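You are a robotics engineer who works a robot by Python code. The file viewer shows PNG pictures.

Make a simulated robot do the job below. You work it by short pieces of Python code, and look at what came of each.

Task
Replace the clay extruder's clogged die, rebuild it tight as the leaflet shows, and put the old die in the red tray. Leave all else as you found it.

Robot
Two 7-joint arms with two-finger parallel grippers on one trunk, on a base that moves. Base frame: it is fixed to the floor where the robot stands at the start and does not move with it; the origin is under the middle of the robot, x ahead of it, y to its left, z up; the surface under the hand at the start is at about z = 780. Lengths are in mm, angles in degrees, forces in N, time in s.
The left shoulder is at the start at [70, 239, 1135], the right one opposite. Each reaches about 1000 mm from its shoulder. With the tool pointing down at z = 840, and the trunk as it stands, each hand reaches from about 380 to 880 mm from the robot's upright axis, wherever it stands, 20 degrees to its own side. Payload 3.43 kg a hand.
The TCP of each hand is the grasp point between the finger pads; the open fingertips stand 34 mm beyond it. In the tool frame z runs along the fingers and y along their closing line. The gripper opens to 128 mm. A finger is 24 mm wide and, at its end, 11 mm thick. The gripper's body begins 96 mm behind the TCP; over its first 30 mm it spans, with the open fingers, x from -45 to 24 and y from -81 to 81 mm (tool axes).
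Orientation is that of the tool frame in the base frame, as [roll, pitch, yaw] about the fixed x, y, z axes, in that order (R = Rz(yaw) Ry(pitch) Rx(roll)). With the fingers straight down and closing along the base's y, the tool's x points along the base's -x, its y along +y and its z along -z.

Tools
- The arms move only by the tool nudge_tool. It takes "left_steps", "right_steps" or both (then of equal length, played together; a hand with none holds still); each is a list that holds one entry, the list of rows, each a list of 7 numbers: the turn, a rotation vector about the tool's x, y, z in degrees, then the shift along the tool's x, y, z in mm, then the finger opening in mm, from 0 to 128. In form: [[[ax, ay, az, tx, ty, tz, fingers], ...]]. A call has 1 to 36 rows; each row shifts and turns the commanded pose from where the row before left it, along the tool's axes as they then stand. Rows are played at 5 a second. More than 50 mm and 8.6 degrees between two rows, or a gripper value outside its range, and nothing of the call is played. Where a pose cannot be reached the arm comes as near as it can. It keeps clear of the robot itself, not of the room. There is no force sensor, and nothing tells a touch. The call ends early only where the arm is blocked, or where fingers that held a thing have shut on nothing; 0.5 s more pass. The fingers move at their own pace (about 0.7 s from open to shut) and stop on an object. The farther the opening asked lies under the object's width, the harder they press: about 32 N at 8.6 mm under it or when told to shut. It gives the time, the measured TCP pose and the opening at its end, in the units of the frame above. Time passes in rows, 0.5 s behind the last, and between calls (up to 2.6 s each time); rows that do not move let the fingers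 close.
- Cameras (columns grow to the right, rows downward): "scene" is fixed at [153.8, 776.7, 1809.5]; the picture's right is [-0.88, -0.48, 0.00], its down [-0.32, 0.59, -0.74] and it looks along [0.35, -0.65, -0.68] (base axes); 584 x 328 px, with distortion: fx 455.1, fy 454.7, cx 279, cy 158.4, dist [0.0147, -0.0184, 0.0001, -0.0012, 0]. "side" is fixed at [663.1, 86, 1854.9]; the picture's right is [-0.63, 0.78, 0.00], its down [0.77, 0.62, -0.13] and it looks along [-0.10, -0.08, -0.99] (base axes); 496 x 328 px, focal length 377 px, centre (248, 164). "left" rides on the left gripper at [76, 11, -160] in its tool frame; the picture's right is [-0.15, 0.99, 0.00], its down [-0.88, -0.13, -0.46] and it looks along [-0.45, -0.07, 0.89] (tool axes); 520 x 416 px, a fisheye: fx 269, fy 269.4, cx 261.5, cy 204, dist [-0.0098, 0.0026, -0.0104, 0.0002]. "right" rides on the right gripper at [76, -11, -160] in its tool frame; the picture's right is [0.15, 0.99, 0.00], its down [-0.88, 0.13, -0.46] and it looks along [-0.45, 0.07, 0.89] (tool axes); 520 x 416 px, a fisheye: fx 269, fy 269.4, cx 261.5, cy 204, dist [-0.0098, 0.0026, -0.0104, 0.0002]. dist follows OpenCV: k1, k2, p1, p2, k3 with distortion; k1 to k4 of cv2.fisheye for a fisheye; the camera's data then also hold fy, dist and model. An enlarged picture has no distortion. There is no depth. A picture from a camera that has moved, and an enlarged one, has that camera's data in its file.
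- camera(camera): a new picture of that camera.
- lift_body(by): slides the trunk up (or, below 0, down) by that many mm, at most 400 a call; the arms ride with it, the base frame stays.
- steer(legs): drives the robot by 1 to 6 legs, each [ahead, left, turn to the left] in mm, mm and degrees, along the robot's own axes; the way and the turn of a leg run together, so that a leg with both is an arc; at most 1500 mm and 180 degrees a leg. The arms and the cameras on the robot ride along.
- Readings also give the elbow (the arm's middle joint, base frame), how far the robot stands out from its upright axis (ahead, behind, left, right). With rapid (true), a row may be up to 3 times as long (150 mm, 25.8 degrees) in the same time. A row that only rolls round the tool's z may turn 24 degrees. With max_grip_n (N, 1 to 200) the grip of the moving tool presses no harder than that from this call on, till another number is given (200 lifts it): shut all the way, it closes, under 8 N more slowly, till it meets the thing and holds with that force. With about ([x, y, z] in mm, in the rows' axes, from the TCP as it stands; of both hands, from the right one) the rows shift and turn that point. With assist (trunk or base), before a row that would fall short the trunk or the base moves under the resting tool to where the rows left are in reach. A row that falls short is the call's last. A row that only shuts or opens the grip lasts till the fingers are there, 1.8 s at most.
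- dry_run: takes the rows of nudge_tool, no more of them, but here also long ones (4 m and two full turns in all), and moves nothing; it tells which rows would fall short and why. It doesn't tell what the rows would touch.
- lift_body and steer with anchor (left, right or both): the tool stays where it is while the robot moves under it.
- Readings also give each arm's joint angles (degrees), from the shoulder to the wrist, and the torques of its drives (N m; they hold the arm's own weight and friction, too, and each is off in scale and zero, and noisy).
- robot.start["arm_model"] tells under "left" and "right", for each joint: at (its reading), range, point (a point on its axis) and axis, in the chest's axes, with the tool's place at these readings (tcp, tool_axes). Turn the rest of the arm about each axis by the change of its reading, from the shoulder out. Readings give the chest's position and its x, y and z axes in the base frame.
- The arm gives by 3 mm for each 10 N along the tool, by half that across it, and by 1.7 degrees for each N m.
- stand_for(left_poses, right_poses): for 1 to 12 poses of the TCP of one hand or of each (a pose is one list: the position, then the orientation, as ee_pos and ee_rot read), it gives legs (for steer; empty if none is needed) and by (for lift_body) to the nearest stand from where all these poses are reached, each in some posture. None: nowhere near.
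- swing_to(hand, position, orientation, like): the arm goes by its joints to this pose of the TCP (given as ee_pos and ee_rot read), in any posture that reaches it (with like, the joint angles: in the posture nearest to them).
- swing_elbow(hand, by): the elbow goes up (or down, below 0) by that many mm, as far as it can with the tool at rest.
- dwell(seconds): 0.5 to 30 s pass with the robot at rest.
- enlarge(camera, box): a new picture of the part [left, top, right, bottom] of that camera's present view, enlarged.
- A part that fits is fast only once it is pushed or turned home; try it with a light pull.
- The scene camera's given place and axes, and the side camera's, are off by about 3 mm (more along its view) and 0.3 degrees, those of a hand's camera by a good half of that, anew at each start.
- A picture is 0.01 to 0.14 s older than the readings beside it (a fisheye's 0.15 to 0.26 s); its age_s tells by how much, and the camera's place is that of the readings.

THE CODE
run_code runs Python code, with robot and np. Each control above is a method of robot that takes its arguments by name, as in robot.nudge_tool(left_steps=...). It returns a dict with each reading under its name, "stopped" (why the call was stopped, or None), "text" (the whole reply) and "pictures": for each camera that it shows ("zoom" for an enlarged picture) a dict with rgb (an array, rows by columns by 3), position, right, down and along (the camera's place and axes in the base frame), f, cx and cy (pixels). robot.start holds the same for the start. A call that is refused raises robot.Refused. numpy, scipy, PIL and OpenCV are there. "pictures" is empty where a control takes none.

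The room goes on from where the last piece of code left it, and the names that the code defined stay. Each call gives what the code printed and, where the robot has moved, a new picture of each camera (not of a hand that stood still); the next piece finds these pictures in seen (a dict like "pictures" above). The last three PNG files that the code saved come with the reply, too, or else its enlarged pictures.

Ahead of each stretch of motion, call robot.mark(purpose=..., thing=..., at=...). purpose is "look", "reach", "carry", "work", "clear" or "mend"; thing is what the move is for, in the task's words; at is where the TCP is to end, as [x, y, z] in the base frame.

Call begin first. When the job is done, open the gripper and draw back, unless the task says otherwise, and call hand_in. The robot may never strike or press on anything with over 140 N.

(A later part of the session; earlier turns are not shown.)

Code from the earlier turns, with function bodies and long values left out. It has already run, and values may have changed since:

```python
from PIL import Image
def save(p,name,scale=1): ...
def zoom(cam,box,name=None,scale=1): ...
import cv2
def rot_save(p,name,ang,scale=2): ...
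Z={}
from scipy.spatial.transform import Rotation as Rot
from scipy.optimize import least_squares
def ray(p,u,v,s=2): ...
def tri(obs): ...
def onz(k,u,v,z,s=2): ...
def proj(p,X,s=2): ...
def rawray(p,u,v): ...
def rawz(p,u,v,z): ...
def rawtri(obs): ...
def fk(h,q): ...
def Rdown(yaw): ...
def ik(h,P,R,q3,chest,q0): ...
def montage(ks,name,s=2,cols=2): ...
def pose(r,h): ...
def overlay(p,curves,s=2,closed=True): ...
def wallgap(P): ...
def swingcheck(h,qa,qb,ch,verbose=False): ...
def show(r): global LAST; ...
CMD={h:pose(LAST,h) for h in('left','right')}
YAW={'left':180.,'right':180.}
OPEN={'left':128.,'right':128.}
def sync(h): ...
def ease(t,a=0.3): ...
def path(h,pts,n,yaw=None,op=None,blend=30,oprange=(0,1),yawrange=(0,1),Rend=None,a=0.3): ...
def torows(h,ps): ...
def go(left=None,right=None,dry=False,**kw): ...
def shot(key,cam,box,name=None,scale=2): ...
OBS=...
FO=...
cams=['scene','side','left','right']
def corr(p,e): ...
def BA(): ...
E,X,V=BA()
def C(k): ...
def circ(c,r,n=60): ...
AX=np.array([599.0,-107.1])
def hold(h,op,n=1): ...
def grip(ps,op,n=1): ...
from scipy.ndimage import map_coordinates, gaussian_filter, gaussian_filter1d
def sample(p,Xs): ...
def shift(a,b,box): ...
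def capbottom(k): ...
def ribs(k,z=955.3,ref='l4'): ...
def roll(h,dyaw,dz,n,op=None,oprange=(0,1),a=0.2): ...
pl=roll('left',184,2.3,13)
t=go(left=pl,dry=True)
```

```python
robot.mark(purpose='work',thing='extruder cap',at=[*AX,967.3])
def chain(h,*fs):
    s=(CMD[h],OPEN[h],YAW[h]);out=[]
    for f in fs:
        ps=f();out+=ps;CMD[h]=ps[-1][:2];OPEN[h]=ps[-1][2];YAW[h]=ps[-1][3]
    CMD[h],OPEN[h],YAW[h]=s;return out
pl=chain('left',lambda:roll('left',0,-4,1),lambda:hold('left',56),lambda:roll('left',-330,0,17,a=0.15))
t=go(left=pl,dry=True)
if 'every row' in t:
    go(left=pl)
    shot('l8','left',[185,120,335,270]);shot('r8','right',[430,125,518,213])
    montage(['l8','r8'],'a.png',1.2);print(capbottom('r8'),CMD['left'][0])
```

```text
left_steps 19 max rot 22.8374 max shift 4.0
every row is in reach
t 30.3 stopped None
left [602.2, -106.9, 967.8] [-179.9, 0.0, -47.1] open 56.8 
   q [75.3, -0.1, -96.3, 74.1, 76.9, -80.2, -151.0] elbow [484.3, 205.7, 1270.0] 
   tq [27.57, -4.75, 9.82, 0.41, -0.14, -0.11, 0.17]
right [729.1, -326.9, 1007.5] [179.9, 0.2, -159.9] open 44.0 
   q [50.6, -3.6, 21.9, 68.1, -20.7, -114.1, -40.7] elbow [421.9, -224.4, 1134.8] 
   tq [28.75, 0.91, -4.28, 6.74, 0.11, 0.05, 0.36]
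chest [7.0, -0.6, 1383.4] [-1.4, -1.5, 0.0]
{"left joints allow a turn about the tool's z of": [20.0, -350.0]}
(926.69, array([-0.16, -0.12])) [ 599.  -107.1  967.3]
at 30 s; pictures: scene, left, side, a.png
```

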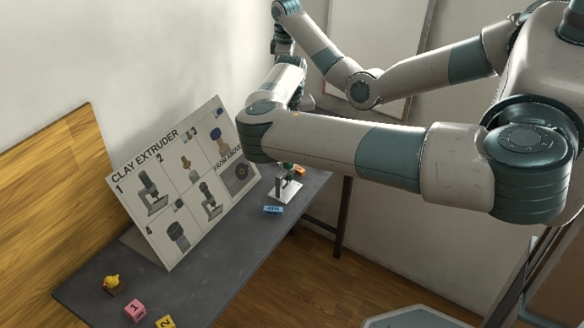

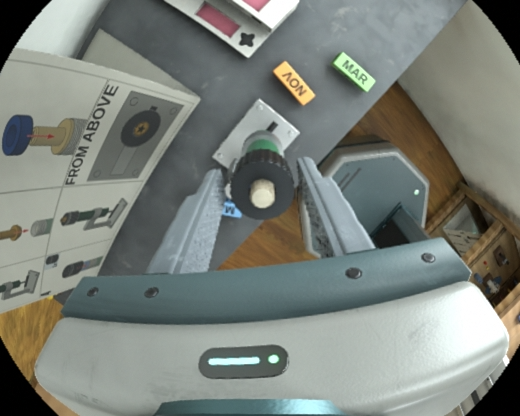

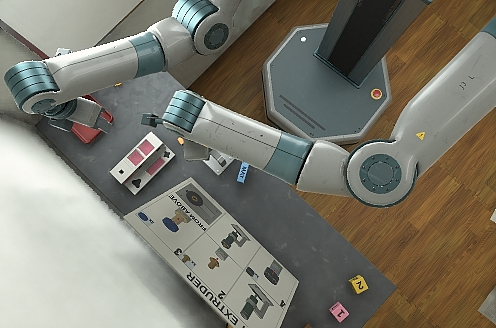

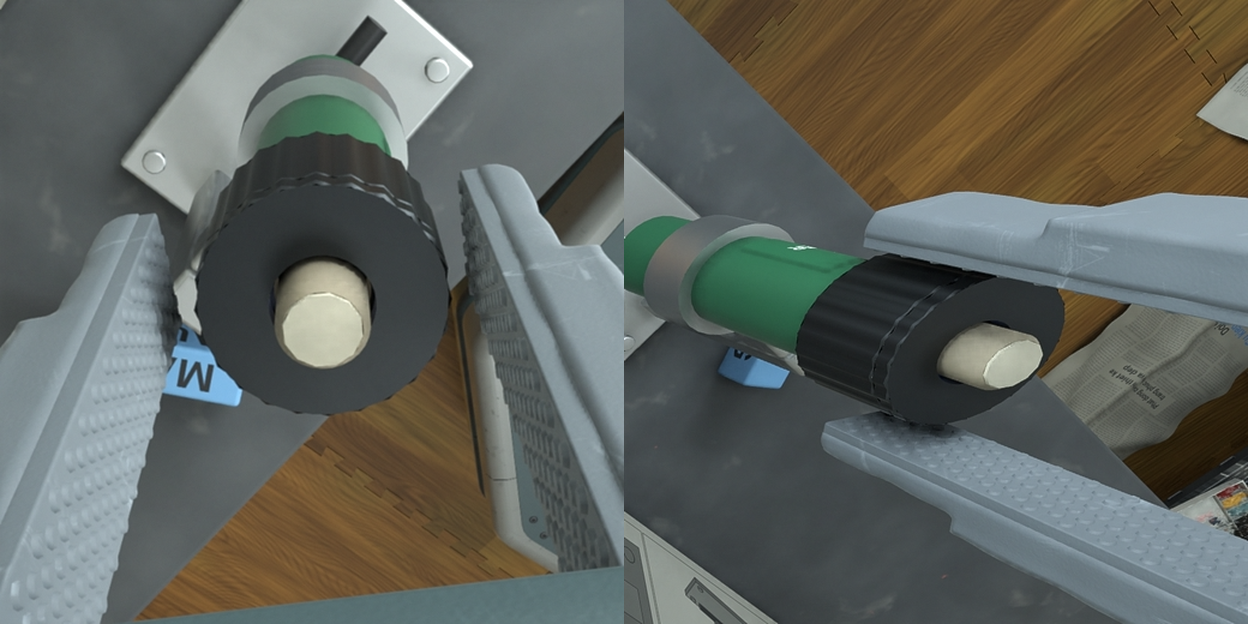

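```python
def intool(k,u,v,z,s=2):
    p=Z[k];P,R=p['tool'];return R.T@(onz(corr(p,E[p['cam']]),u,v,z,s)-P)
print(intool('l4',527,505,955.3),intool('l8',538,496,957.2))
d=intool('l8',538,496,957.2);d[2]=0
def nudge(h,d,op=None,tool=True):
    P,R=CMD[h];return [(P+(R@np.array(d,float) if tool else np.array(d,float)),R,float(OPEN[h] if op is None else op),YAW[h])]
robot.mark(purpose='work',thing='extruder cap',at=[*AX,971])
pl=chain('left',lambda:nudge('left',d*0.8,50),lambda:hold('left',30),lambda:roll('left',328,5,20,a=0.15))
t=go(left=pl,dry=True)
if 'every row' in t and np.linalg.norm(d)<3:
    go(left=pl)
    shot('l9','left',[185,120,335,270]);shot('r9','right',[430,125,518,213])
    montage(['l9','r9'],'a.png',1.5);print(capbottom('r9'),CMD['left'][0])
```

```text
[ 2.27 -0.13 10.49] [ 0.37  3.02 10.59]
left_steps 22 max rot 19.2941 max shift 2.4346177626066887
every row is in reach
at 30 s; pictures: scene, side
```

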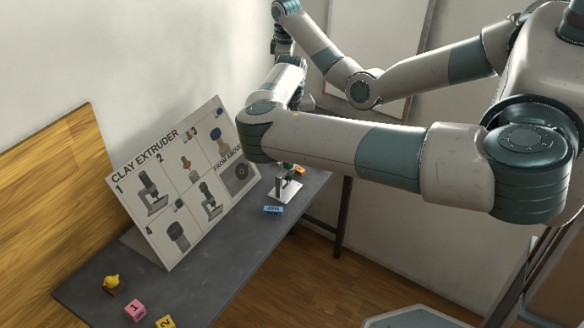

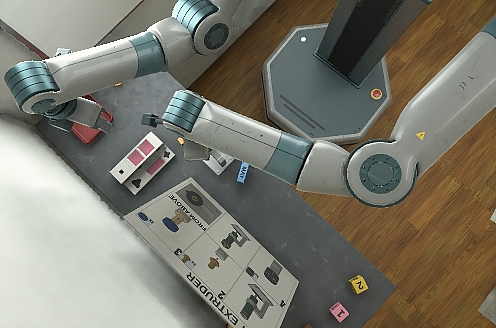

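```python
CT={}
for h in('left','right'):
    p=robot.start['pictures'][h];P,R=pose(robot.start,h);A=np.array([p['right'],p['down'],p['along']]).T
    CT[h]=(R.T@(p['position']-P),R.T@A);print(h,CT[h][0],(CT[h][1].T*100))
def toolof(p,h=None):
    h=h or p['cam'];A=np.array([p['right'],p['down'],p['along']]).T;R=Rot.from_matrix(A@CT[h][1].T).as_matrix();return p['position']-R@CT[h][0],R
shot('l8b','left',[185,120,335,270],'a.png')
for k in ['l_cap','l2','l3','l4','l5','l6','l7','l8','l8b','r_cap','r2','r4','r8']:
    p=Z[k];P,R=toolof(p);print(k,P,Rot.from_matrix(R).as_euler('xyz',degrees=True),'| reading',p['tool'][0],Rot.from_matrix(p['tool'][1]).as_euler('xyz',degrees=True),p['f'],p['cx'],p['cy'],p['age_s'])
r=robot.camera(camera='left');print(r['text'])
```

```text
left [  75.1    10.67 -160.27] [[-14.42  98.96  -0.08]
 [-88.02 -12.86 -45.67]
 [-45.21  -6.52  88.97]]
right [  75.38  -12.67 -159.04] [[ 14.57  98.93  -0.02]
 [-87.99  12.95 -45.72]
 [-45.23   6.68  88.93]]
l_cap [ 614.6  105.2 1076.7] [180.   -0.1 179.9] | reading [ 614.6  105.2 1076.7] [180.   -0.1 179.9] 783.7 733.3 464.7 0.232
l2 [ 605.31  -21.09 1050.66] [-179.69    0.13   85.06] | reading [ 605.1  -20.7 1050.9] [-179.8    0.3   85.1] 1112.9 243.9 330.9 0.239
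l3 [ 599.47 -108.05 1012.15] [-179.91   -0.    -49.72] | reading [ 597.9 -108.1 1012.2] [180.    0.  -49.6] 907.5 246.2 444.8 0.228
l4 [ 601.38 -109.35  964.87] [-179.8     0.08  -56.58] | reading [ 599.4 -107.4  965.8] [-179.8    0.2  -56.4] 875.9 265.2 292.5 0.236
l5 [ 601.47 -105.65  966.17] [-179.94   -0.05   83.83] | reading [ 600.6 -106.7  965.4] [-179.9    0.1   83.9] 875.9 265.2 292.5 0.234
l6 [ 599.83 -108.2   967.02] [-179.98   -0.24  -92.47] | reading [ 598.6 -108.4  966.7] [-180.    -0.3  -92.5] 875.9 265.2 292.5 0.228
l7 [ 599.4  -109.55  966.79] [179.94  -0.41 -77.24] | reading [ 598.8 -108.4  966.8] [-179.9   -0.3  -77. ] 875.9 265.2 292.5 0.231
l8 [ 601.44 -108.13  967.66] [-179.74   -0.02  -47.26] | reading [ 602.2 -106.9  967.8] [-179.9    0.   -47.1] 875.9 265.2 292.5 0.214
l8b [ 601.44 -108.13  967.66] [-179.74   -0.02  -47.26] | reading [ 602.2 -106.9  967.8] [-179.9    0.   -47.1] 875.9 265.2 292.5 0.214
r_cap [ 622.2 -417.4 1129.1] [-180.    -0.2 -179.9] | reading [ 622.2 -417.4 1129.1] [-180.    -0.2 -179.9] 851.2 -422.6 510.4 0.209
r2 [ 728.9  -326.52 1008.34] [-179.95   -0.01 -159.97] | reading [ 728.6 -326.6 1007.3] [-180.     0.1 -159.8] 541.3 -294.1 434.3 0.183
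r4 [ 729.41 -326.9  1006.94] [ 179.93    0.05 -159.92] | reading [ 728.8 -326.8 1007. ] [ 179.9    0.2 -159.9] 637.2 -464.1 394.7 0.179
r8 [ 728.63 -325.94 1006.85] [ 179.82    0.04 -159.86] | reading [ 729.1 -326.9 1007.5] [ 179.9    0.2 -159.9] 637.2 -464.1 394.7 0.191
taken
at 30 s; pictures: a.png
```

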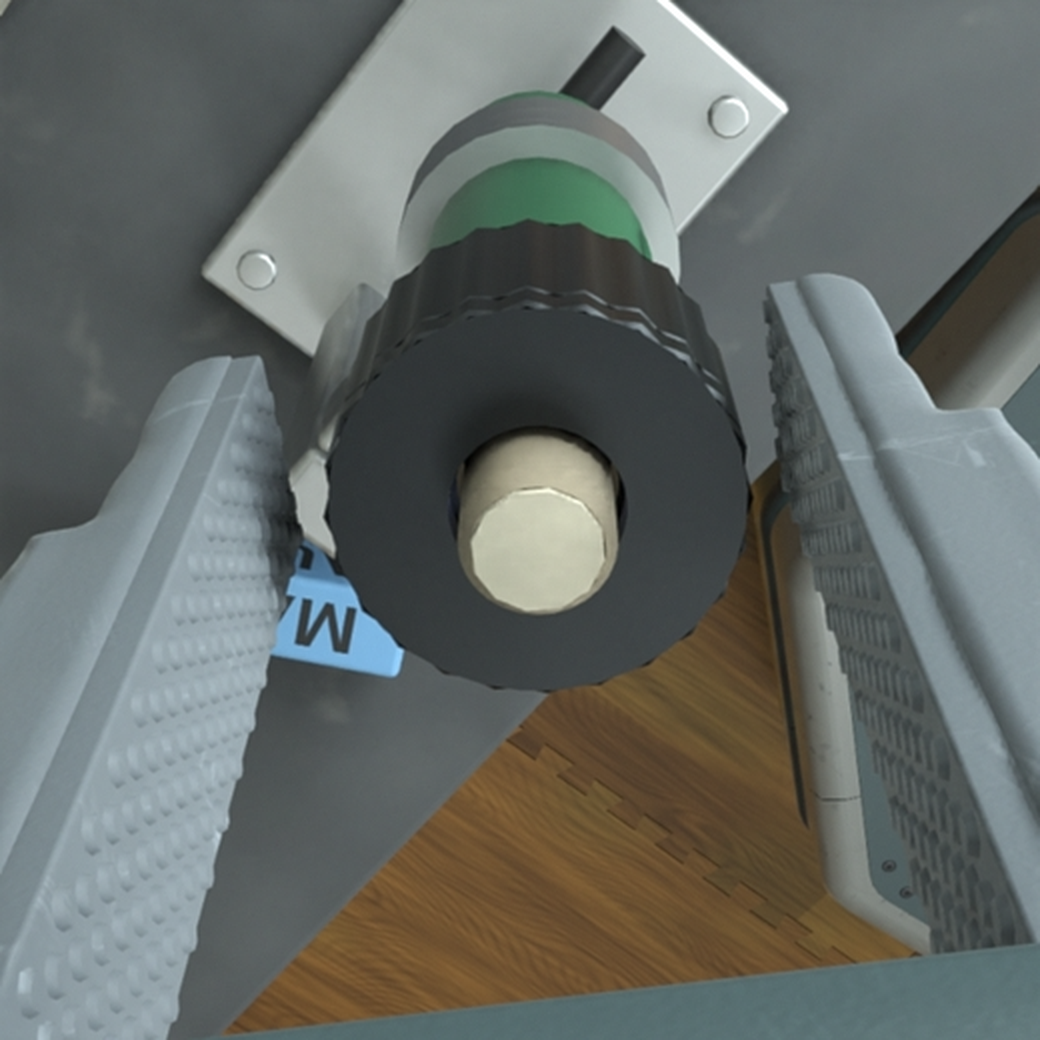

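```python
for h in('left','right'):
    ks={Z[k]['t']:k for k in Z if Z[k]['cam']==h}.values()
    ts=[Z[k]['tool'][1].T@(Z[k]['position']-Z[k]['tool'][0]) for k in ks]
    Rs=Rot.from_matrix([Z[k]['tool'][1].T@np.array([Z[k]['right'],Z[k]['down'],Z[k]['along']]).T for k in ks])
    print(h,np.mean(ts,0),np.std(ts,0),np.degrees(np.std((Rs*Rs.mean().inv()).as_rotvec(),0)))
    CT[h]=(np.array([76.,11 if h=='left' else -11,-160]),Rs.mean().as_matrix())
def camat(p,P,R,e):
    q=dict(p);h=p['cam'];q['position']=P+R@CT[h][0];q['right'],q['down'],q['along']=(R@CT[h][1]).T;return corr(q,e)
def pert(PR,v): return PR[0]+v[:3],Rot.from_rotvec(np.radians(v[3:])).as_matrix()@PR[1]
def prior(p,v):
    P,R=pert(p['tool'],v);h=p['cam'];A=np.array([p['right'],p['down'],p['along']]).T
    return np.r_[v[:3]/.7,v[3:]/.12,(P+R@CT[h][0]-p['position'])/.7,np.degrees(Rot.from_matrix(R@CT[h][1]@A.T).as_rotvec())/.12]
OBS['tip']+=[('l4',527,566),('l8',538,548)];OBS['cap']+=[('l4',527,509)]
OBS['b2']+=[('l4',275,318),('l8',256,271)];OBS['b3']+=[('l4',718,91),('l8',728,118)]
def BA():
    names=list(OBS);vk={}
    for v in OBS.values():
        for o in v:
            p=Z[o[0]]
            if p['cam'] in('left','right'): vk[(p['cam'],p['t'])]=o[0]
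    views=list(vk)
    x0=np.r_[np.zeros(24),np.concatenate([tri(OBS[n])[0] for n in names]),np.zeros(6*len(views)),[12,0.7,34]]
    def unpack(x):
        return dict(zip(cams,x[:24].reshape(4,6))),dict(zip(names,x[24:24+3*len(names)].reshape(-1,3))),dict(zip(views,x[24+3*len(names):-3].reshape(-1,6))),x[-3:]
    def f(x):
        E,X,V,F=unpack(x);r=[]
        for c in cams: r+=list(E[c]/(np.array([3,3,5,.3,.3,.3])*(1 if c in cams[:2] else .6)))
        for v in views: r+=list(prior(Z[vk[v]],V[v]))
        r+=list((F-[12,.7,34])/[.3,.5,.5]);Cc={}
        for n in names:
            for k,u,v in OBS[n]:
                p=Z[k]
                if k not in Cc: Cc[k]=camat(p,*pert(p['tool'],V[(p['cam'],p['t'])]),E[p['cam']]) if 'tool' in p else corr(p,E[p['cam']])
                r+=list((proj(Cc[k],X[n])-[u,v])/1.5)
        for k,sx,sy,o,u,v in FO:
            r+=list((proj(camat(Z[k],np.zeros(3),np.eye(3),E[Z[k]['cam']]),[sx*F[0],sy*(o/2+F[1]),F[2]])-[u,v])/3)
        return np.array(r)
    s=least_squares(f,x0);E,X,V,F=unpack(s.x);sd=unpack(np.sqrt(np.diag(np.linalg.inv(s.jac.T@s.jac))))
    print('chi2',2*s.cost,len(s.fun)-len(x0),'finger',F)
    for c in cams: print(c,E[c],sd[0][c])
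    for n in names: print(n,X[n],sd[1][n])
    for v in views: print(v,V[v])
    return E,X,V
FO+=[('l4',1,-1,42.6,319,349),('l4',1,1,42.6,707,292),('l8',1,-1,56.8,262,356),('l8',1,1,56.8,767,284)]
E,X,V=BA()
def TC(k): return camat(Z[k],np.zeros(3),np.eye(3),E[Z[k]['cam']])
def best(k):
    p=Z[k];v=V.get((p['cam'],p['t']))
    if v is None: v=least_squares(lambda v:prior(p,v),np.zeros(6)).x
    return pert(p['tool'],v)
def C(k):
    p=Z[k];return camat(p,*best(k),E[p['cam']]) if 'tool' in p else corr(p,E[p['cam']])
def intool(k,u,v,z,s=2):
    P,R=best(k);return R.T@(onz(C(k),u,v,z,s)-P)
print(intool('l4',527,509,X['cap'][2]),intool('l8',538,501,X['cap'][2]+1.9))
print(capbottom('r4'),capbottom('r8'))
```

```text
left [  75.64   10.74 -160.31] [0.89 0.97 0.45] [0.09 0.08 0.09]
right [  74.74  -12.41 -159.2 ] [0.33 0.49 0.56] [0.05 0.05 0.07]
chi2 75.70084026821982 142 finger [11.93  0.82 33.92]
scene [-0.08 -0.1   0.59  0.1   0.22 -0.14] [2.13 2.54 3.55 0.11 0.09 0.12]
side [-0.08  0.74 -2.64 -0.08 -0.13  0.14] [1.51 1.56 2.2  0.09 0.09 0.11]
left [ 0.38  0.45  3.24  0.26  0.11 -0.03] [0.25 0.33 0.78 0.07 0.06 0.07]
right [ 1.17 -0.53  0.58 -0.   -0.21 -0.18] [0.47 0.42 0.72 0.09 0.11 0.07]
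tip [ 599.19 -107.15  968.31] [0.25 0.3  0.76]
cap [ 599.06 -107.34  955.45] [0.26 0.31 0.78]
new [ 606.56 -458.2   812.69] [0.56 0.63 1.72]
b1 [577.86 -49.16 784.96] [0.36 0.39 1.14]
b2 [629.84 -53.45 785.22] [0.32 0.36 1.1 ]
b3 [ 570.79 -130.74  784.92] [0.35 0.35 1.09]
b4 [ 622.6  -135.41  785.12] [0.34 0.36 1.14]
post [603.41 -55.99 871.83] [0.31 0.45 1.18]
('right', 0) [ 0.41 -0.74 -0.37  0.03 -0.1   0.03]
('left', 0) [ 0.58 -0.35  0.14 -0.04 -0.03  0.05]
('left', 8.7) [ 0.74 -0.66  0.26  0.16 -0.02  0.08]
('right', 10.9) [ 0.9  -0.75 -0.42 -0.06  0.04 -0.07]
('left', 15.3) [0.75 0.75 0.23 0.08 0.   0.  ]
('left', 17.5) [ 0.35 -0.72 -0.36 -0.06  0.04 -0.01]
('left', 30.3) [-1.6   0.03  0.31  0.09 -0.02 -0.03]
[-0.89  0.06  9.99] [-0.49  1.28 10.76]
(925.32, array([-0.03,  0.  ])) (927.17, array([-0.16, -0.12]))
at 30 s; pictures: none, as the robot has not moved
```

```python
AX=np.array([599.1,-107.3])
robot.mark(purpose='work',thing='extruder cap',at=[*AX,971])
pl=chain('left',lambda:nudge('left',[-0.7,1.3,0],50),lambda:hold('left',30),lambda:roll('left',328,5,20,a=0.15))
t=go(left=pl,dry=True)
if 'every row' in t:
    go(left=pl)
    shot('l9','left',[185,120,335,270]);shot('r9','right',[430,125,518,213])
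    montage(['l9','r9'],'a.png',1.5);print(capbottom('r9'),CMD['left'][0])
```

```text
left_steps 22 max rot 19.2941 max shift 1.47648230602334
every row is in reach
t 35.4 stopped None
left [598.6, -107.4, 970.1] [179.9, 0.0, -79.2] open 42.3 
   q [52.2, -5.2, -58.5, 74.7, 42.0, -106.1, 162.2] elbow [415.7, 174.8, 1139.2] 
   tq [30.23, -9.89, 8.55, 7.81, -0.13, -0.62, 0.14]
right [729.5, -327.0, 1007.3] [179.8, 0.2, -159.9] open 44.0 
   q [50.5, -3.7, 21.9, 68.2, -20.7, -114.2, -40.7] elbow [421.9, -224.4, 1134.8] 
   tq [28.26, 0.79, -4.61, 6.79, 0.13, 0.12, 0.32]
chest [7.3, -1.1, 1385.1] [-1.3, -1.5, 0.0]
{"left joints allow a turn about the tool's z of": [350.0, -20.0]}
(929.53, array([ 1.57, -0.58])) [ 597.57 -107.47  972.3 ]
at 35 s; pictures: scene, left, side, a.png
```

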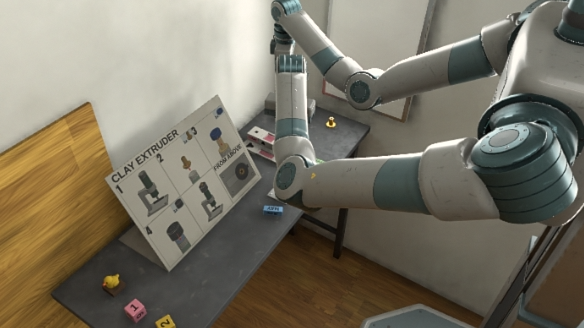

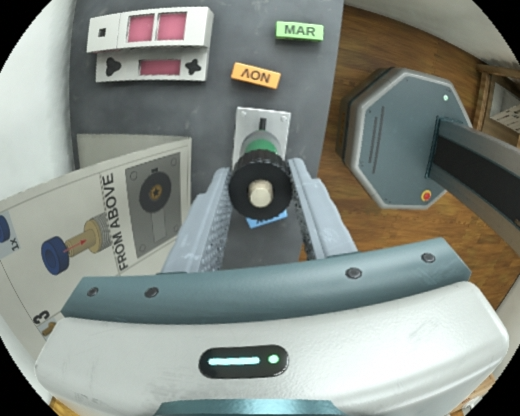

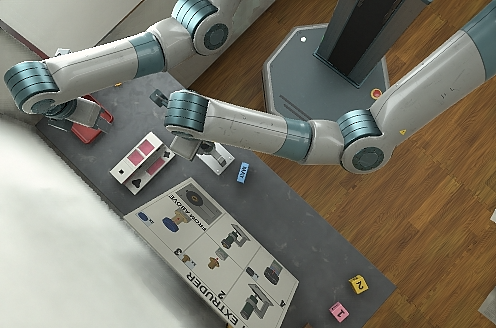

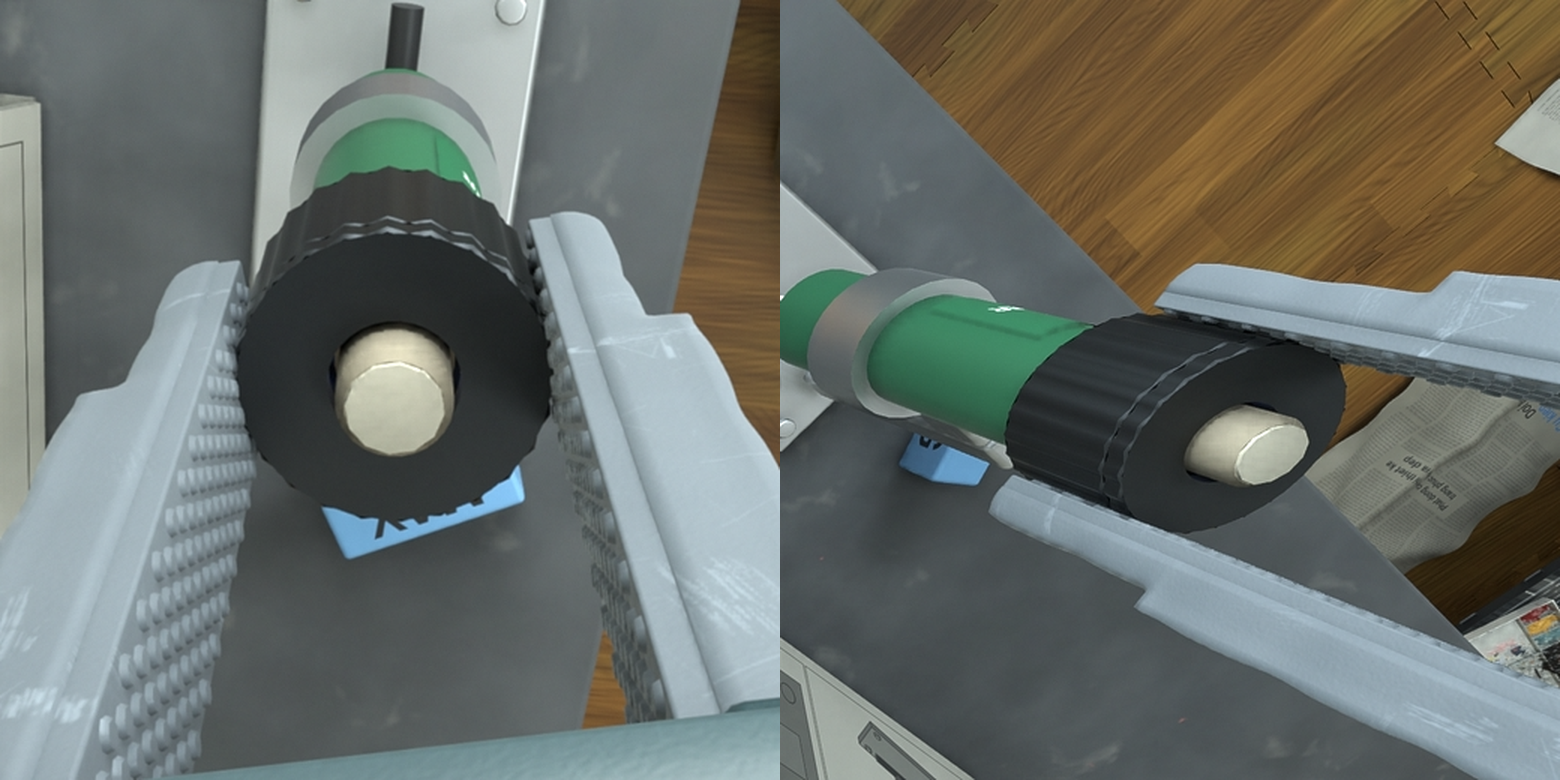

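```python
robot.mark(purpose='work',thing='extruder cap',at=[*AX,973])
pl=chain('left',lambda:roll('left',0,-3,1),lambda:hold('left',55),lambda:roll('left',-330,0,17,a=0.15),lambda:hold('left',30),lambda:roll('left',150,4.5,10,a=0.2))
t=go(left=pl,dry=True)
if 'every row' in t:
    go(left=pl)
    shot('l10','left',[185,120,335,270]);shot('r10','right',[430,125,518,213])
    montage(['l10','r10'],'a.png',1.5);print(capbottom('r10'),CMD['left'][0])
```

```text
left_steps 30 max rot 22.8374 max shift 3.0
every row is in reach
t 42.6 stopped None
left [600.6, -107.6, 970.0] [-179.9, 0.0, 100.9] open 42.3 
   q [68.6, 0.2, -85.1, 74.7, 68.0, -88.6, -5.5] elbow [470.1, 210.0, 1232.7] 
   tq [33.16, -7.48, 13.58, 3.75, -0.2, -0.04, 0.05]
right [729.4, -326.9, 1007.5] [179.8, 0.2, -159.9] open 44.0 
   q [50.6, -3.7, 21.9, 68.3, -20.7, -114.3, -40.7] elbow [421.0, -226.4, 1138.7] 
   tq [28.31, 0.9, -4.94, 7.09, 0.12, 0.1, 0.41]
chest [7.4, -0.5, 1384.2] [-1.4, -1.5, 0.0]
{"left joints allow a turn about the tool's z of": [170.0, -200.0]}
(930.38, array([ 1.62, -0.85])) [ 597.57 -107.47  973.8 ]
at 43 s; pictures: scene, left, side, a.png
```

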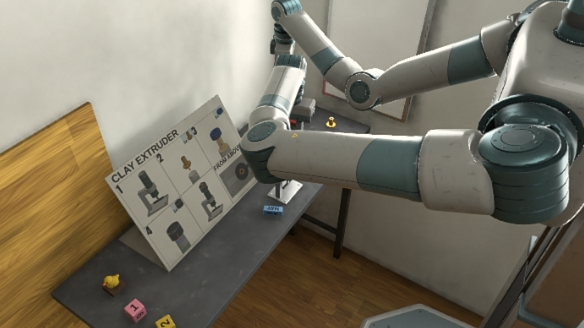

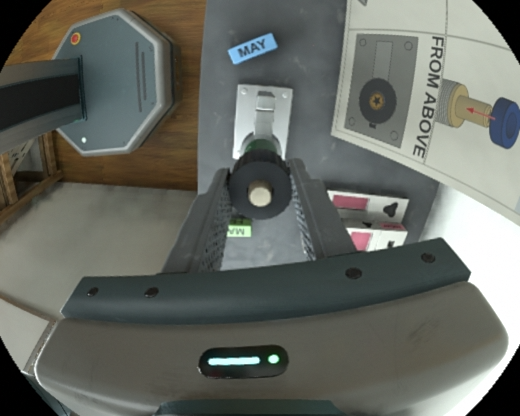

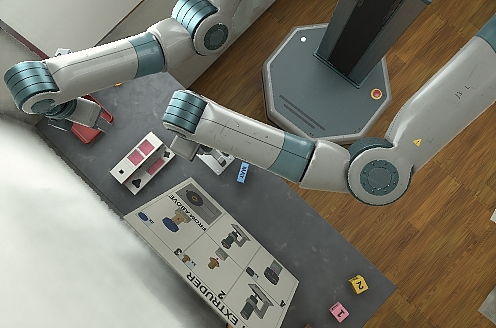

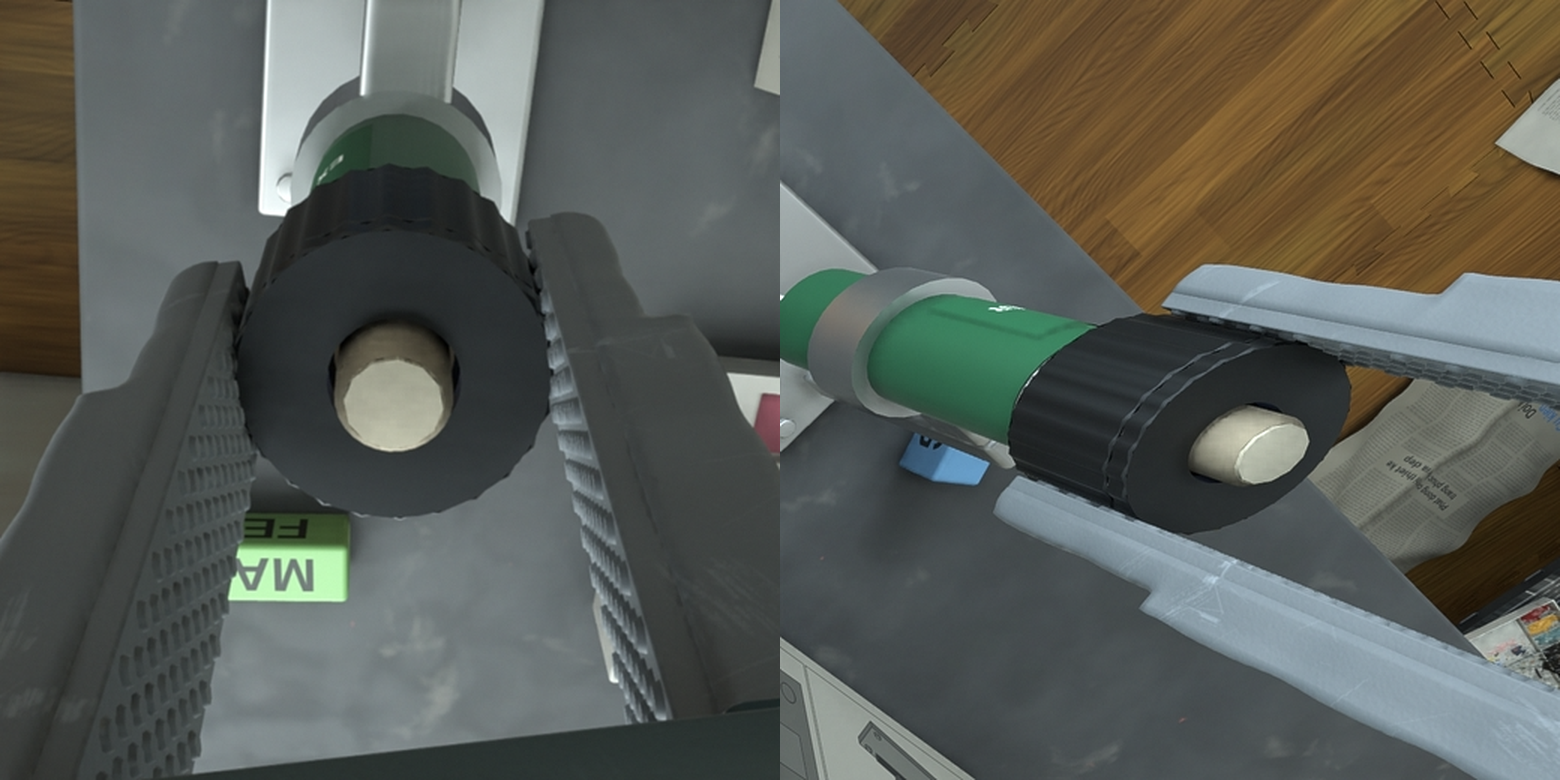

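```python
robot.mark(purpose='work',thing='extruder cap',at=[*AX,974])
pl=roll('left',180,0.8,11,a=0.2)
go(left=pl)
shot('l11','left',[185,120,335,270]);shot('r11','right',[430,125,518,213])
montage(['l11','r11'],'a.png',1.5);print(capbottom('r11'),CMD['left'][0])
```

```text
t 45.2 stopped None
left [599.2, -107.3, 973.0] [179.8, 0.2, -79.3] open 42.3 
   q [53.2, -4.8, -59.7, 74.7, 43.6, -105.8, 163.0] elbow [421.9, 171.9, 1142.4] 
   tq [30.85, -9.62, 8.31, 8.01, -0.01, -0.48, 0.16]
right [729.5, -327.1, 1007.1] [179.8, 0.1, -159.9] open 44.0 
   q [50.6, -3.7, 21.9, 68.2, -20.7, -114.2, -40.7] elbow [421.0, -226.4, 1138.7] 
   tq [29.25, 0.97, -4.66, 6.49, 0.1, 0.03, 0.33]
chest [7.2, -0.9, 1384.4] [-1.3, -1.5, 0.0]
{"left joints allow a turn about the tool's z of": [350.0, -20.0]}
(931.42, array([ 1.14, -0.08])) [ 597.57 -107.47  974.6 ]
at 45 s; pictures: scene, left, side, a.png
```

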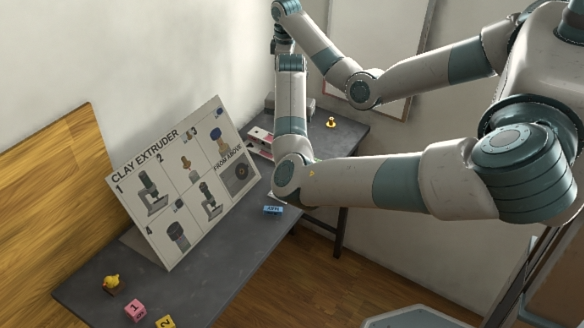

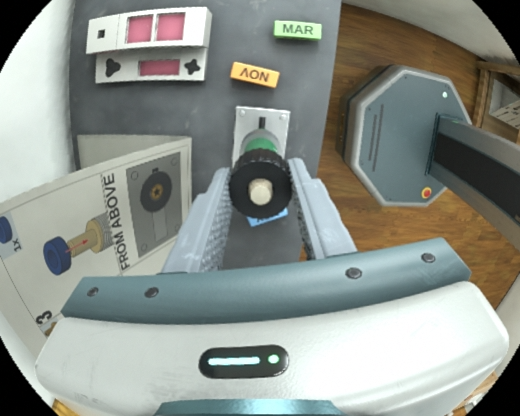

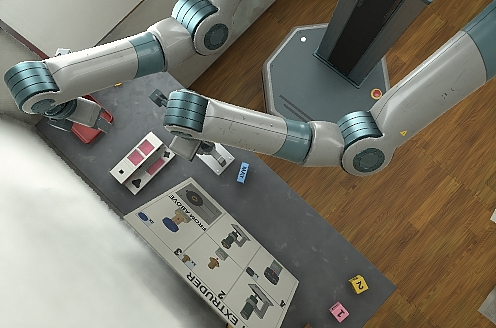

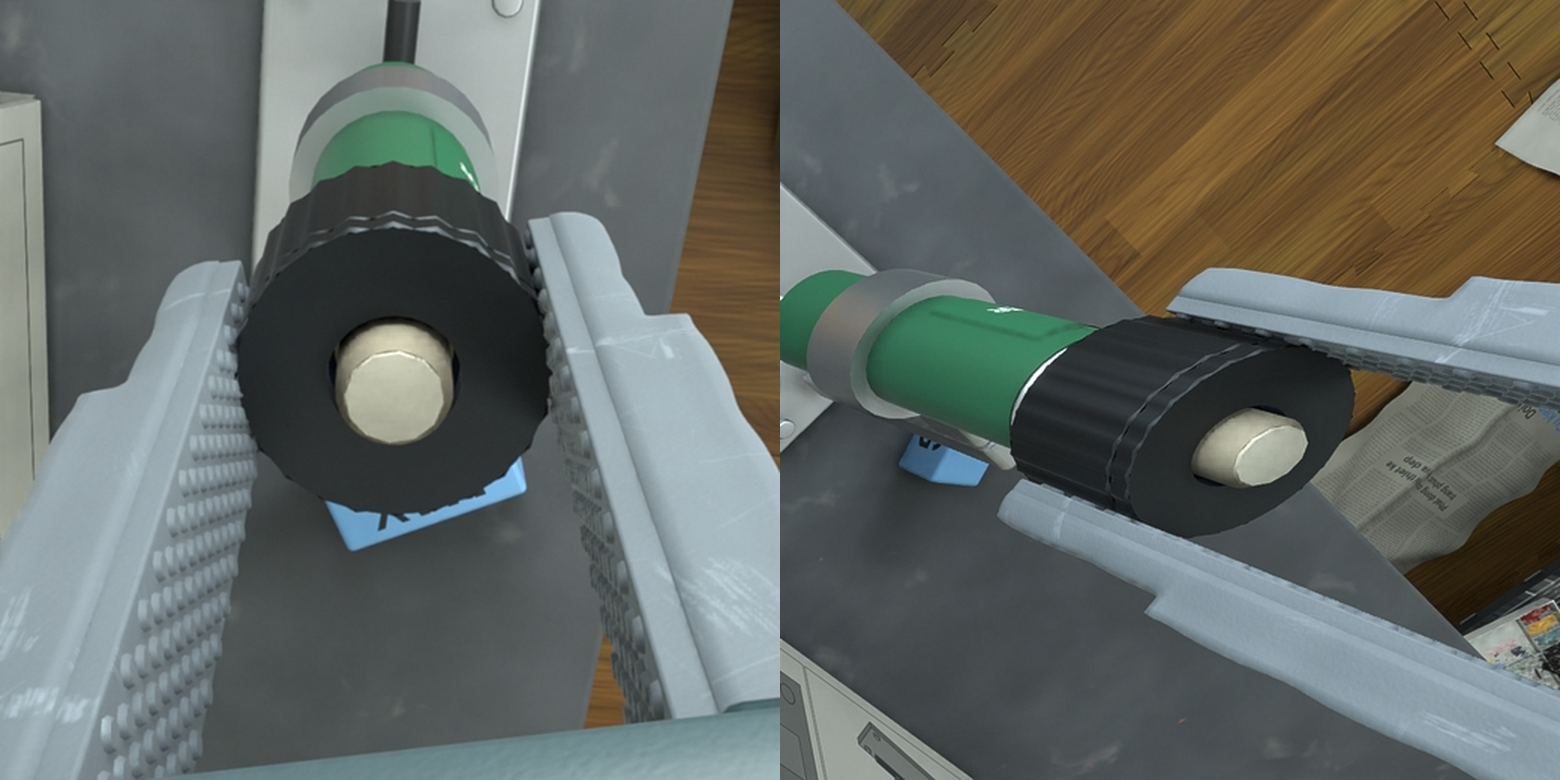

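```python
robot.mark(purpose='work',thing='extruder cap',at=[*AX,975])
pl=chain('left',lambda:roll('left',0,-3.4,1),lambda:hold('left',55),lambda:roll('left',-330,0,17,a=0.15),lambda:hold('left',30),lambda:roll('left',170,4.5,11,a=0.2))
go(left=pl)
shot('l12','left',[185,120,335,270]);shot('r12','right',[430,125,518,213])
montage(['l12','r12'],'a.png',1.5);print(capbottom('r12'),CMD['left'][0])
```

```text
t 52.6 stopped None
left [599.7, -107.2, 972.4] [-180.0, -0.1, 120.8] open 42.5 
   q [67.8, 0.0, -83.6, 74.6, 66.9, -89.8, 14.1] elbow [467.2, 208.5, 1227.3] 
   tq [32.72, -6.5, 13.43, 1.97, -0.85, -0.02, 0.19]
right [729.2, -327.0, 1007.4] [179.8, 0.2, -159.9] open 44.0 
   q [50.6, -3.7, 21.9, 68.2, -20.7, -114.2, -40.7] elbow [423.5, -222.9, 1136.6] 
   tq [28.8, 1.12, -4.54, 6.64, 0.14, 0.09, 0.31]
chest [6.9, -0.7, 1384.6] [-1.4, -1.5, 0.0]
{"left joints allow a turn about the tool's z of": [190.0, -180.0]}
(932.02, array([ 0.29, -0.24])) [ 597.57 -107.47  975.7 ]
at 53 s; pictures: scene, left, side, a.png
```

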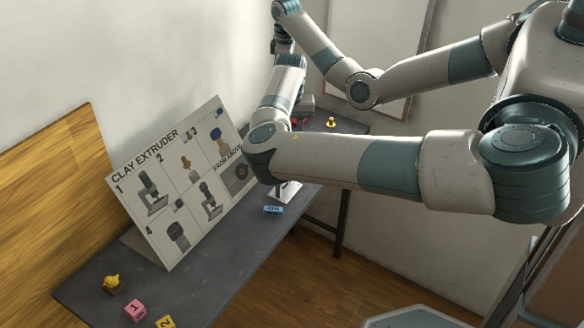

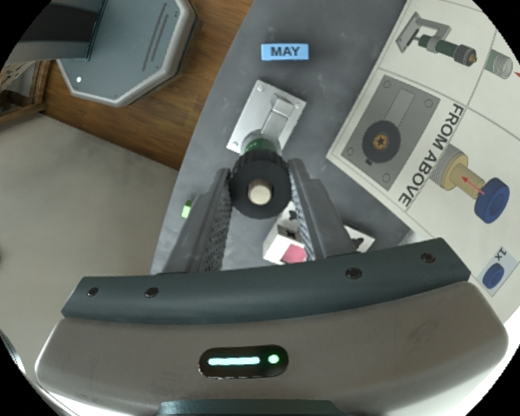

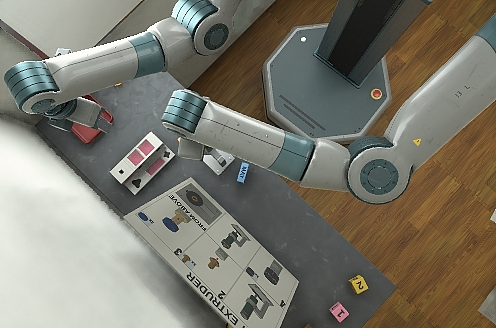

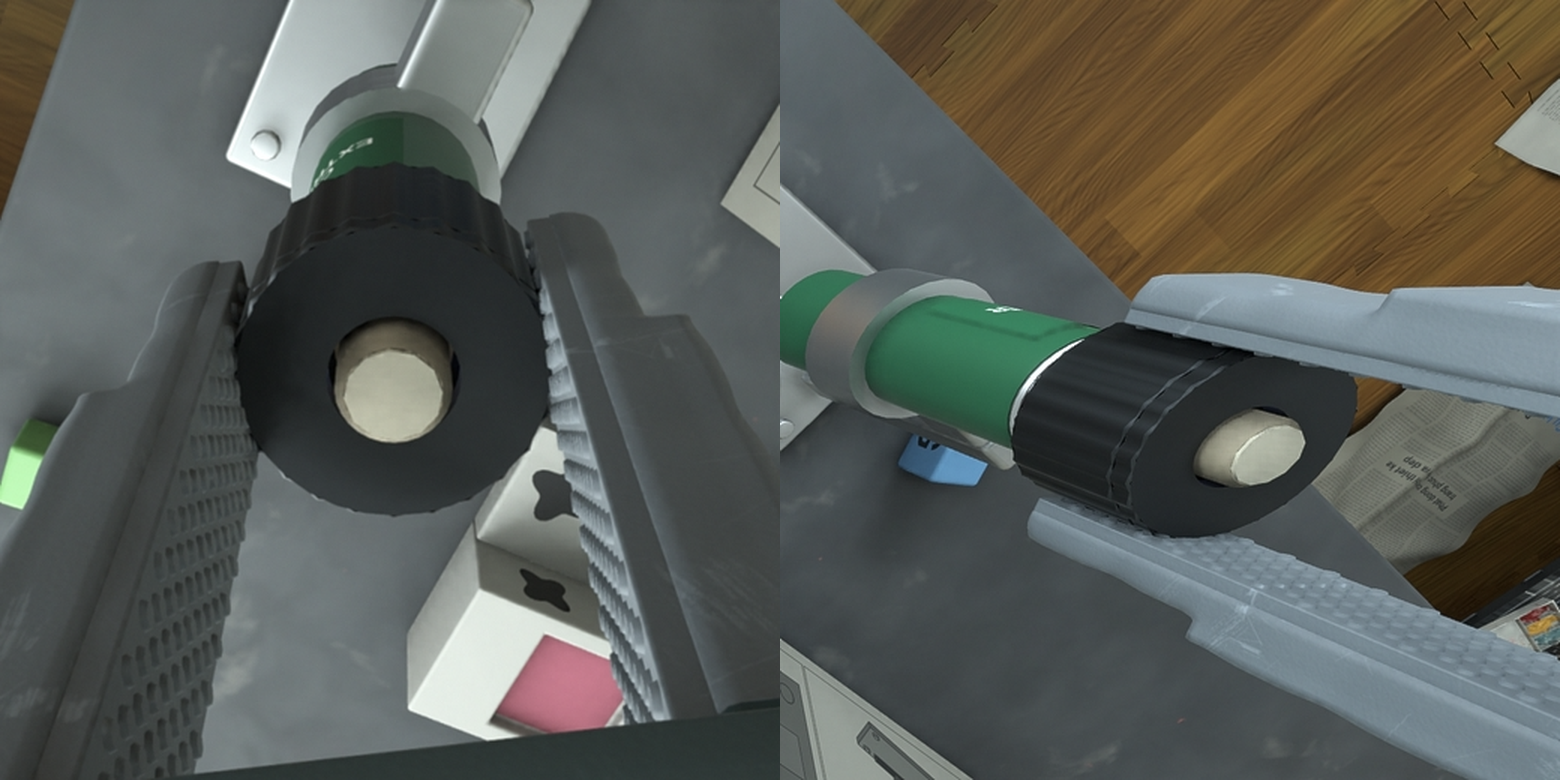

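```python
robot.mark(purpose='work',thing='extruder cap',at=[*AX,976])
go(left=roll('left',160,1.2,10,a=0.2))
shot('l13','left',[185,120,335,270]);shot('r13','right',[430,125,518,213])
montage(['l13','r13'],'a.png',1.5);print(capbottom('r13'),CMD['left'][0])
```

```text
t 55.0 stopped None
left [599.4, -107.7, 974.4] [179.7, 0.1, -79.3] open 42.0 
   q [53.6, -4.6, -60.2, 74.7, 44.3, -105.5, 163.3] elbow [420.4, 178.8, 1147.1] 
   tq [29.67, -11.08, 10.5, 8.31, -0.25, 0.33, 0.24]
right [728.7, -326.8, 1007.2] [179.9, 0.1, -159.9] open 44.0 
   q [50.6, -3.7, 22.0, 68.1, -20.7, -114.1, -40.7] elbow [423.5, -222.9, 1136.6] 
   tq [28.77, 1.05, -4.63, 6.69, 0.14, 0.1, 0.32]
chest [8.6, -0.8, 1385.4] [-1.4, -1.5, 0.0]
{"left joints allow a turn about the tool's z of": [350.0, -20.0]}
(932.99, array([ 0.22, -0.45])) [ 597.57 -107.47  976.9 ]
at 55 s; pictures: scene, left, side, a.png
```

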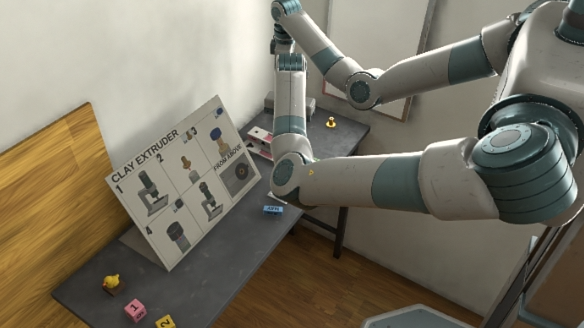

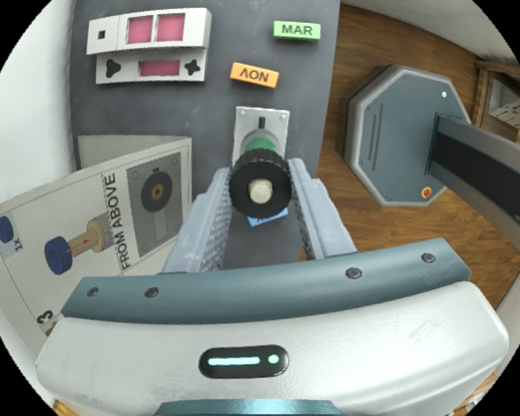

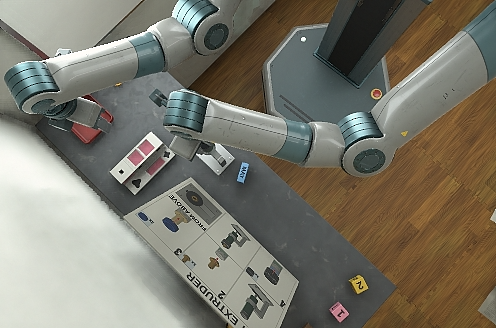

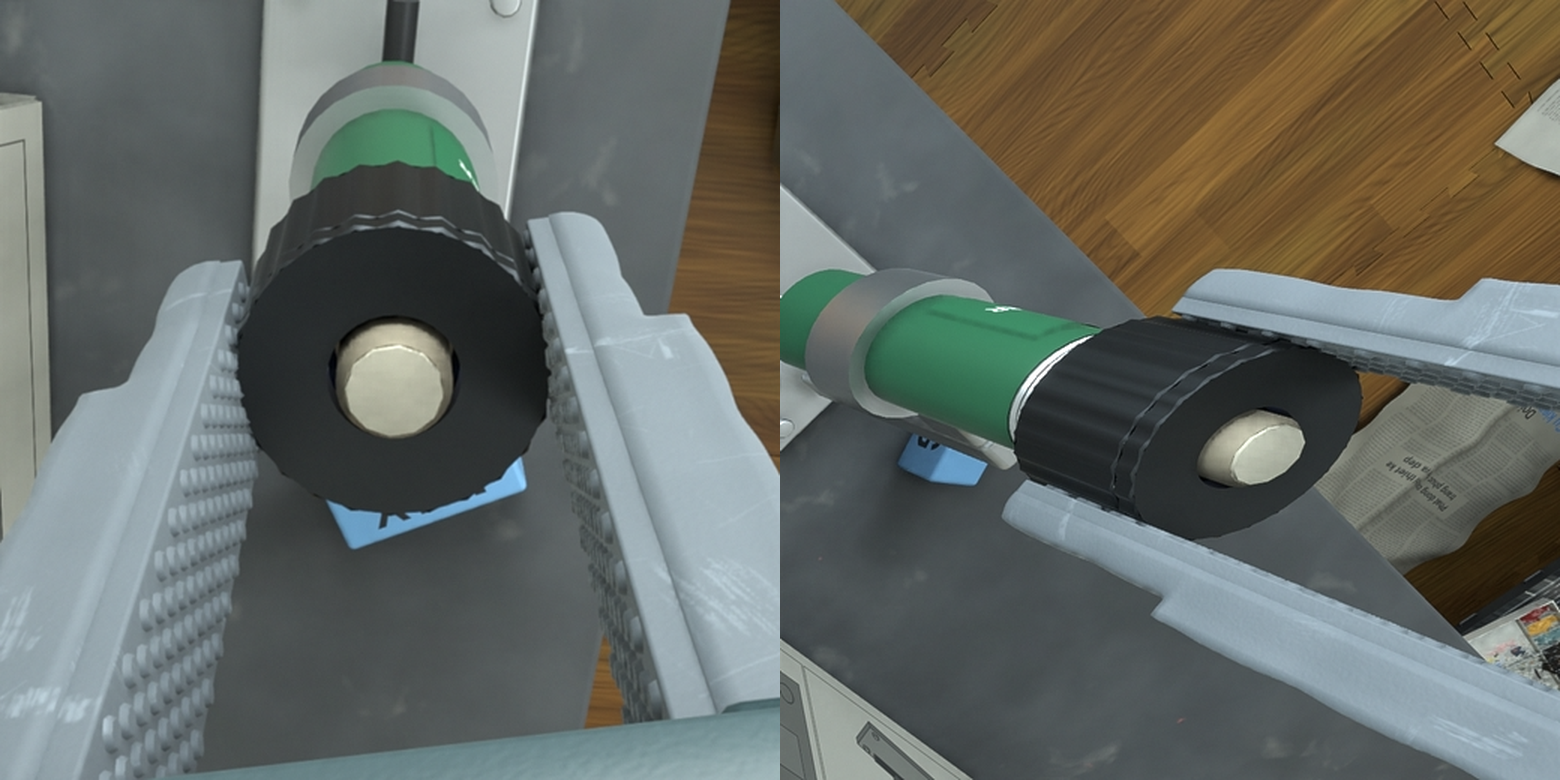

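```python
robot.mark(purpose='work',thing='extruder cap',at=[*AX,977])
pl=chain('left',lambda:nudge('left',[0.7,-0.3,-3.8],tool=False),lambda:hold('left',55),lambda:roll('left',-330,0,17,a=0.15),lambda:hold('left',30),lambda:roll('left',170,4.5,11,a=0.2))
go(left=pl)
shot('l14','left',[185,120,335,270]);shot('r14','right',[430,125,518,213])
montage(['l14','r14'],'a.png',1.5);print(capbottom('r14'),CMD['left'][0])
```

```text
t 62.4 stopped None
left [599.6, -108.4, 978.0] [179.9, -0.3, 120.5] open 42.0 
   q [68.7, -0.1, -84.3, 74.5, 67.7, -89.7, 14.1] elbow [469.0, 204.3, 1230.2] 
   tq [27.47, -5.41, 10.11, 2.27, -0.28, 0.2, 0.11]
right [728.4, -327.0, 1007.5] [179.9, 0.2, -159.9] open 44.0 
   q [50.6, -3.6, 22.0, 68.0, -20.7, -114.1, -40.6] elbow [423.5, -222.9, 1136.6] 
   tq [28.86, 1.48, -4.56, 6.94, 0.14, 0.04, 0.33]
chest [6.3, -1.8, 1383.4] [-1.4, -1.5, 0.0]
{"left joints allow a turn about the tool's z of": [190.0, -180.0]}
(935.64, array([-0.42, -0.44])) [ 598.27 -107.77  977.6 ]
at 62 s; pictures: scene, left, side, a.png
```

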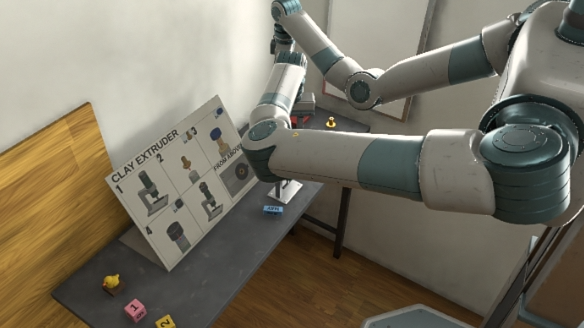

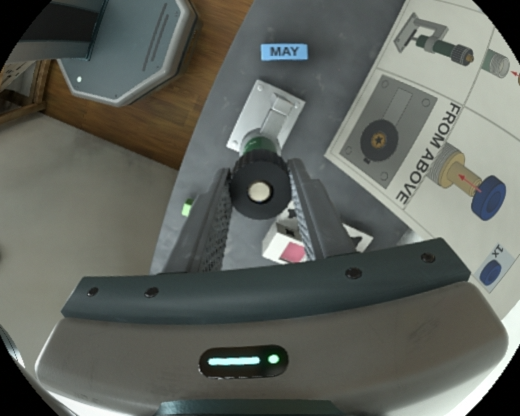

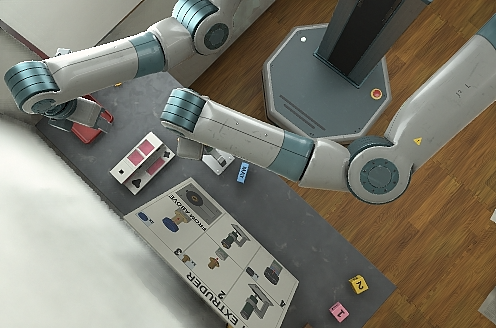

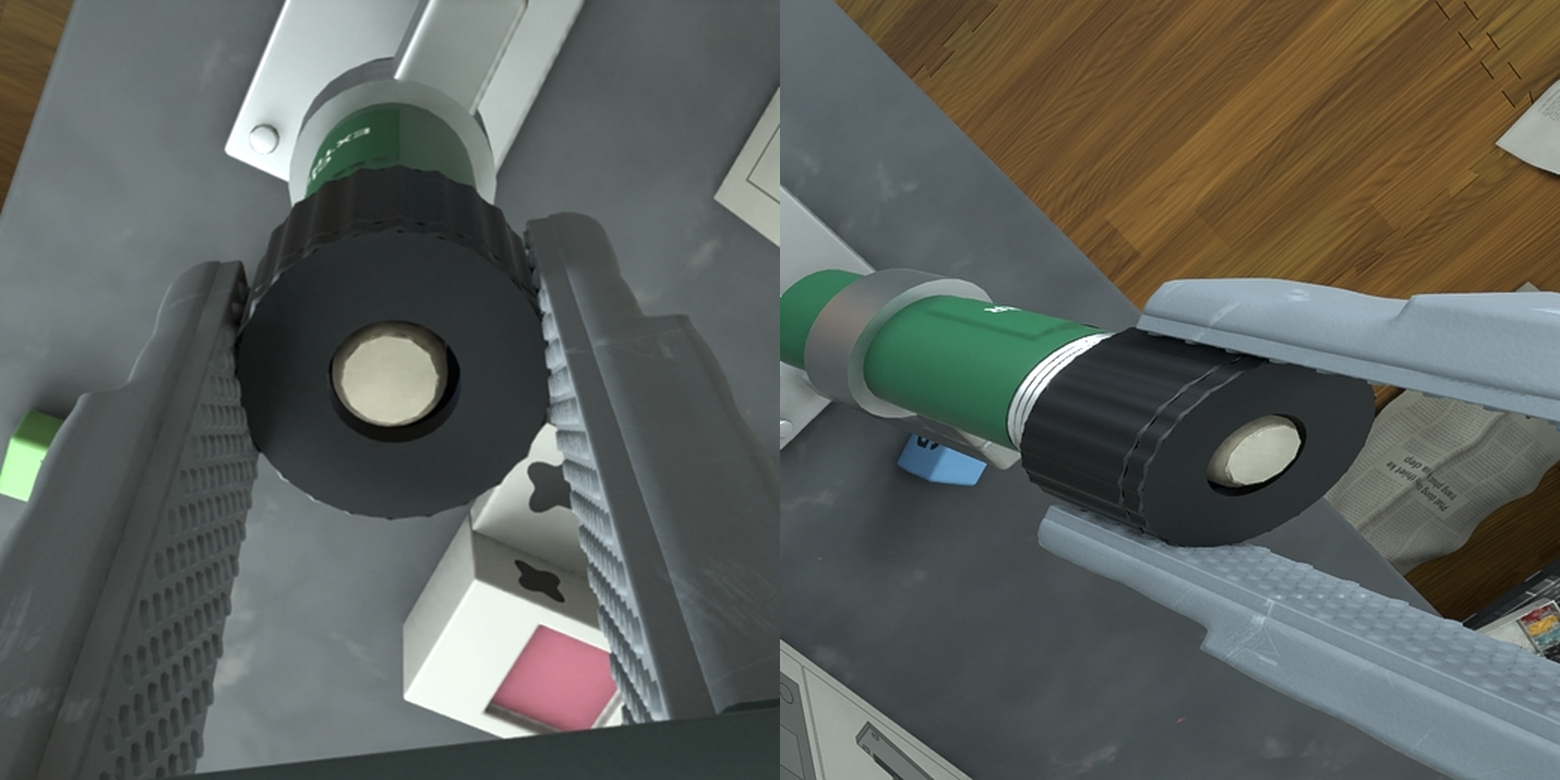

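```python
robot.mark(purpose='carry',thing='extruder cap',at=[615,110,819])
pl=chain('left',lambda:nudge('left',[0.2,-0.6,-2]),lambda:roll('left',0,46,9,a=0.3))
go(left=pl)
shot('l15','left',[185,120,335,270]);shot('r15','right',[430,125,518,213])
montage(['l15','r15'],'a.png',1.5);save(Z['r15'],'b.png',2)
```

```text
t 65.3 stopped None
left [598.5, -107.5, 1025.7] [-180.0, -0.2, 120.5] open 41.6 
   q [71.6, 0.5, -81.7, 77.8, 70.0, -93.7, 15.8] elbow [478.6, 208.3, 1252.9] 
   tq [28.03, -4.1, 10.55, 2.41, -0.17, -0.31, 0.05]
right [728.4, -326.9, 1007.5] [179.9, 0.2, -159.9] open 44.0 
   q [50.6, -3.6, 22.0, 68.1, -20.7, -114.1, -40.7] elbow [423.5, -222.9, 1136.6] 
   tq [28.42, 0.6, -4.69, 6.93, 0.16, 0.01, 0.3]
chest [6.4, -1.8, 1383.4] [-1.4, -1.5, 0.0]
{"left joints allow a turn about the tool's z of": [190.0, -170.0]}
at 65 s; pictures: scene, left, side, a.png, b.png
```

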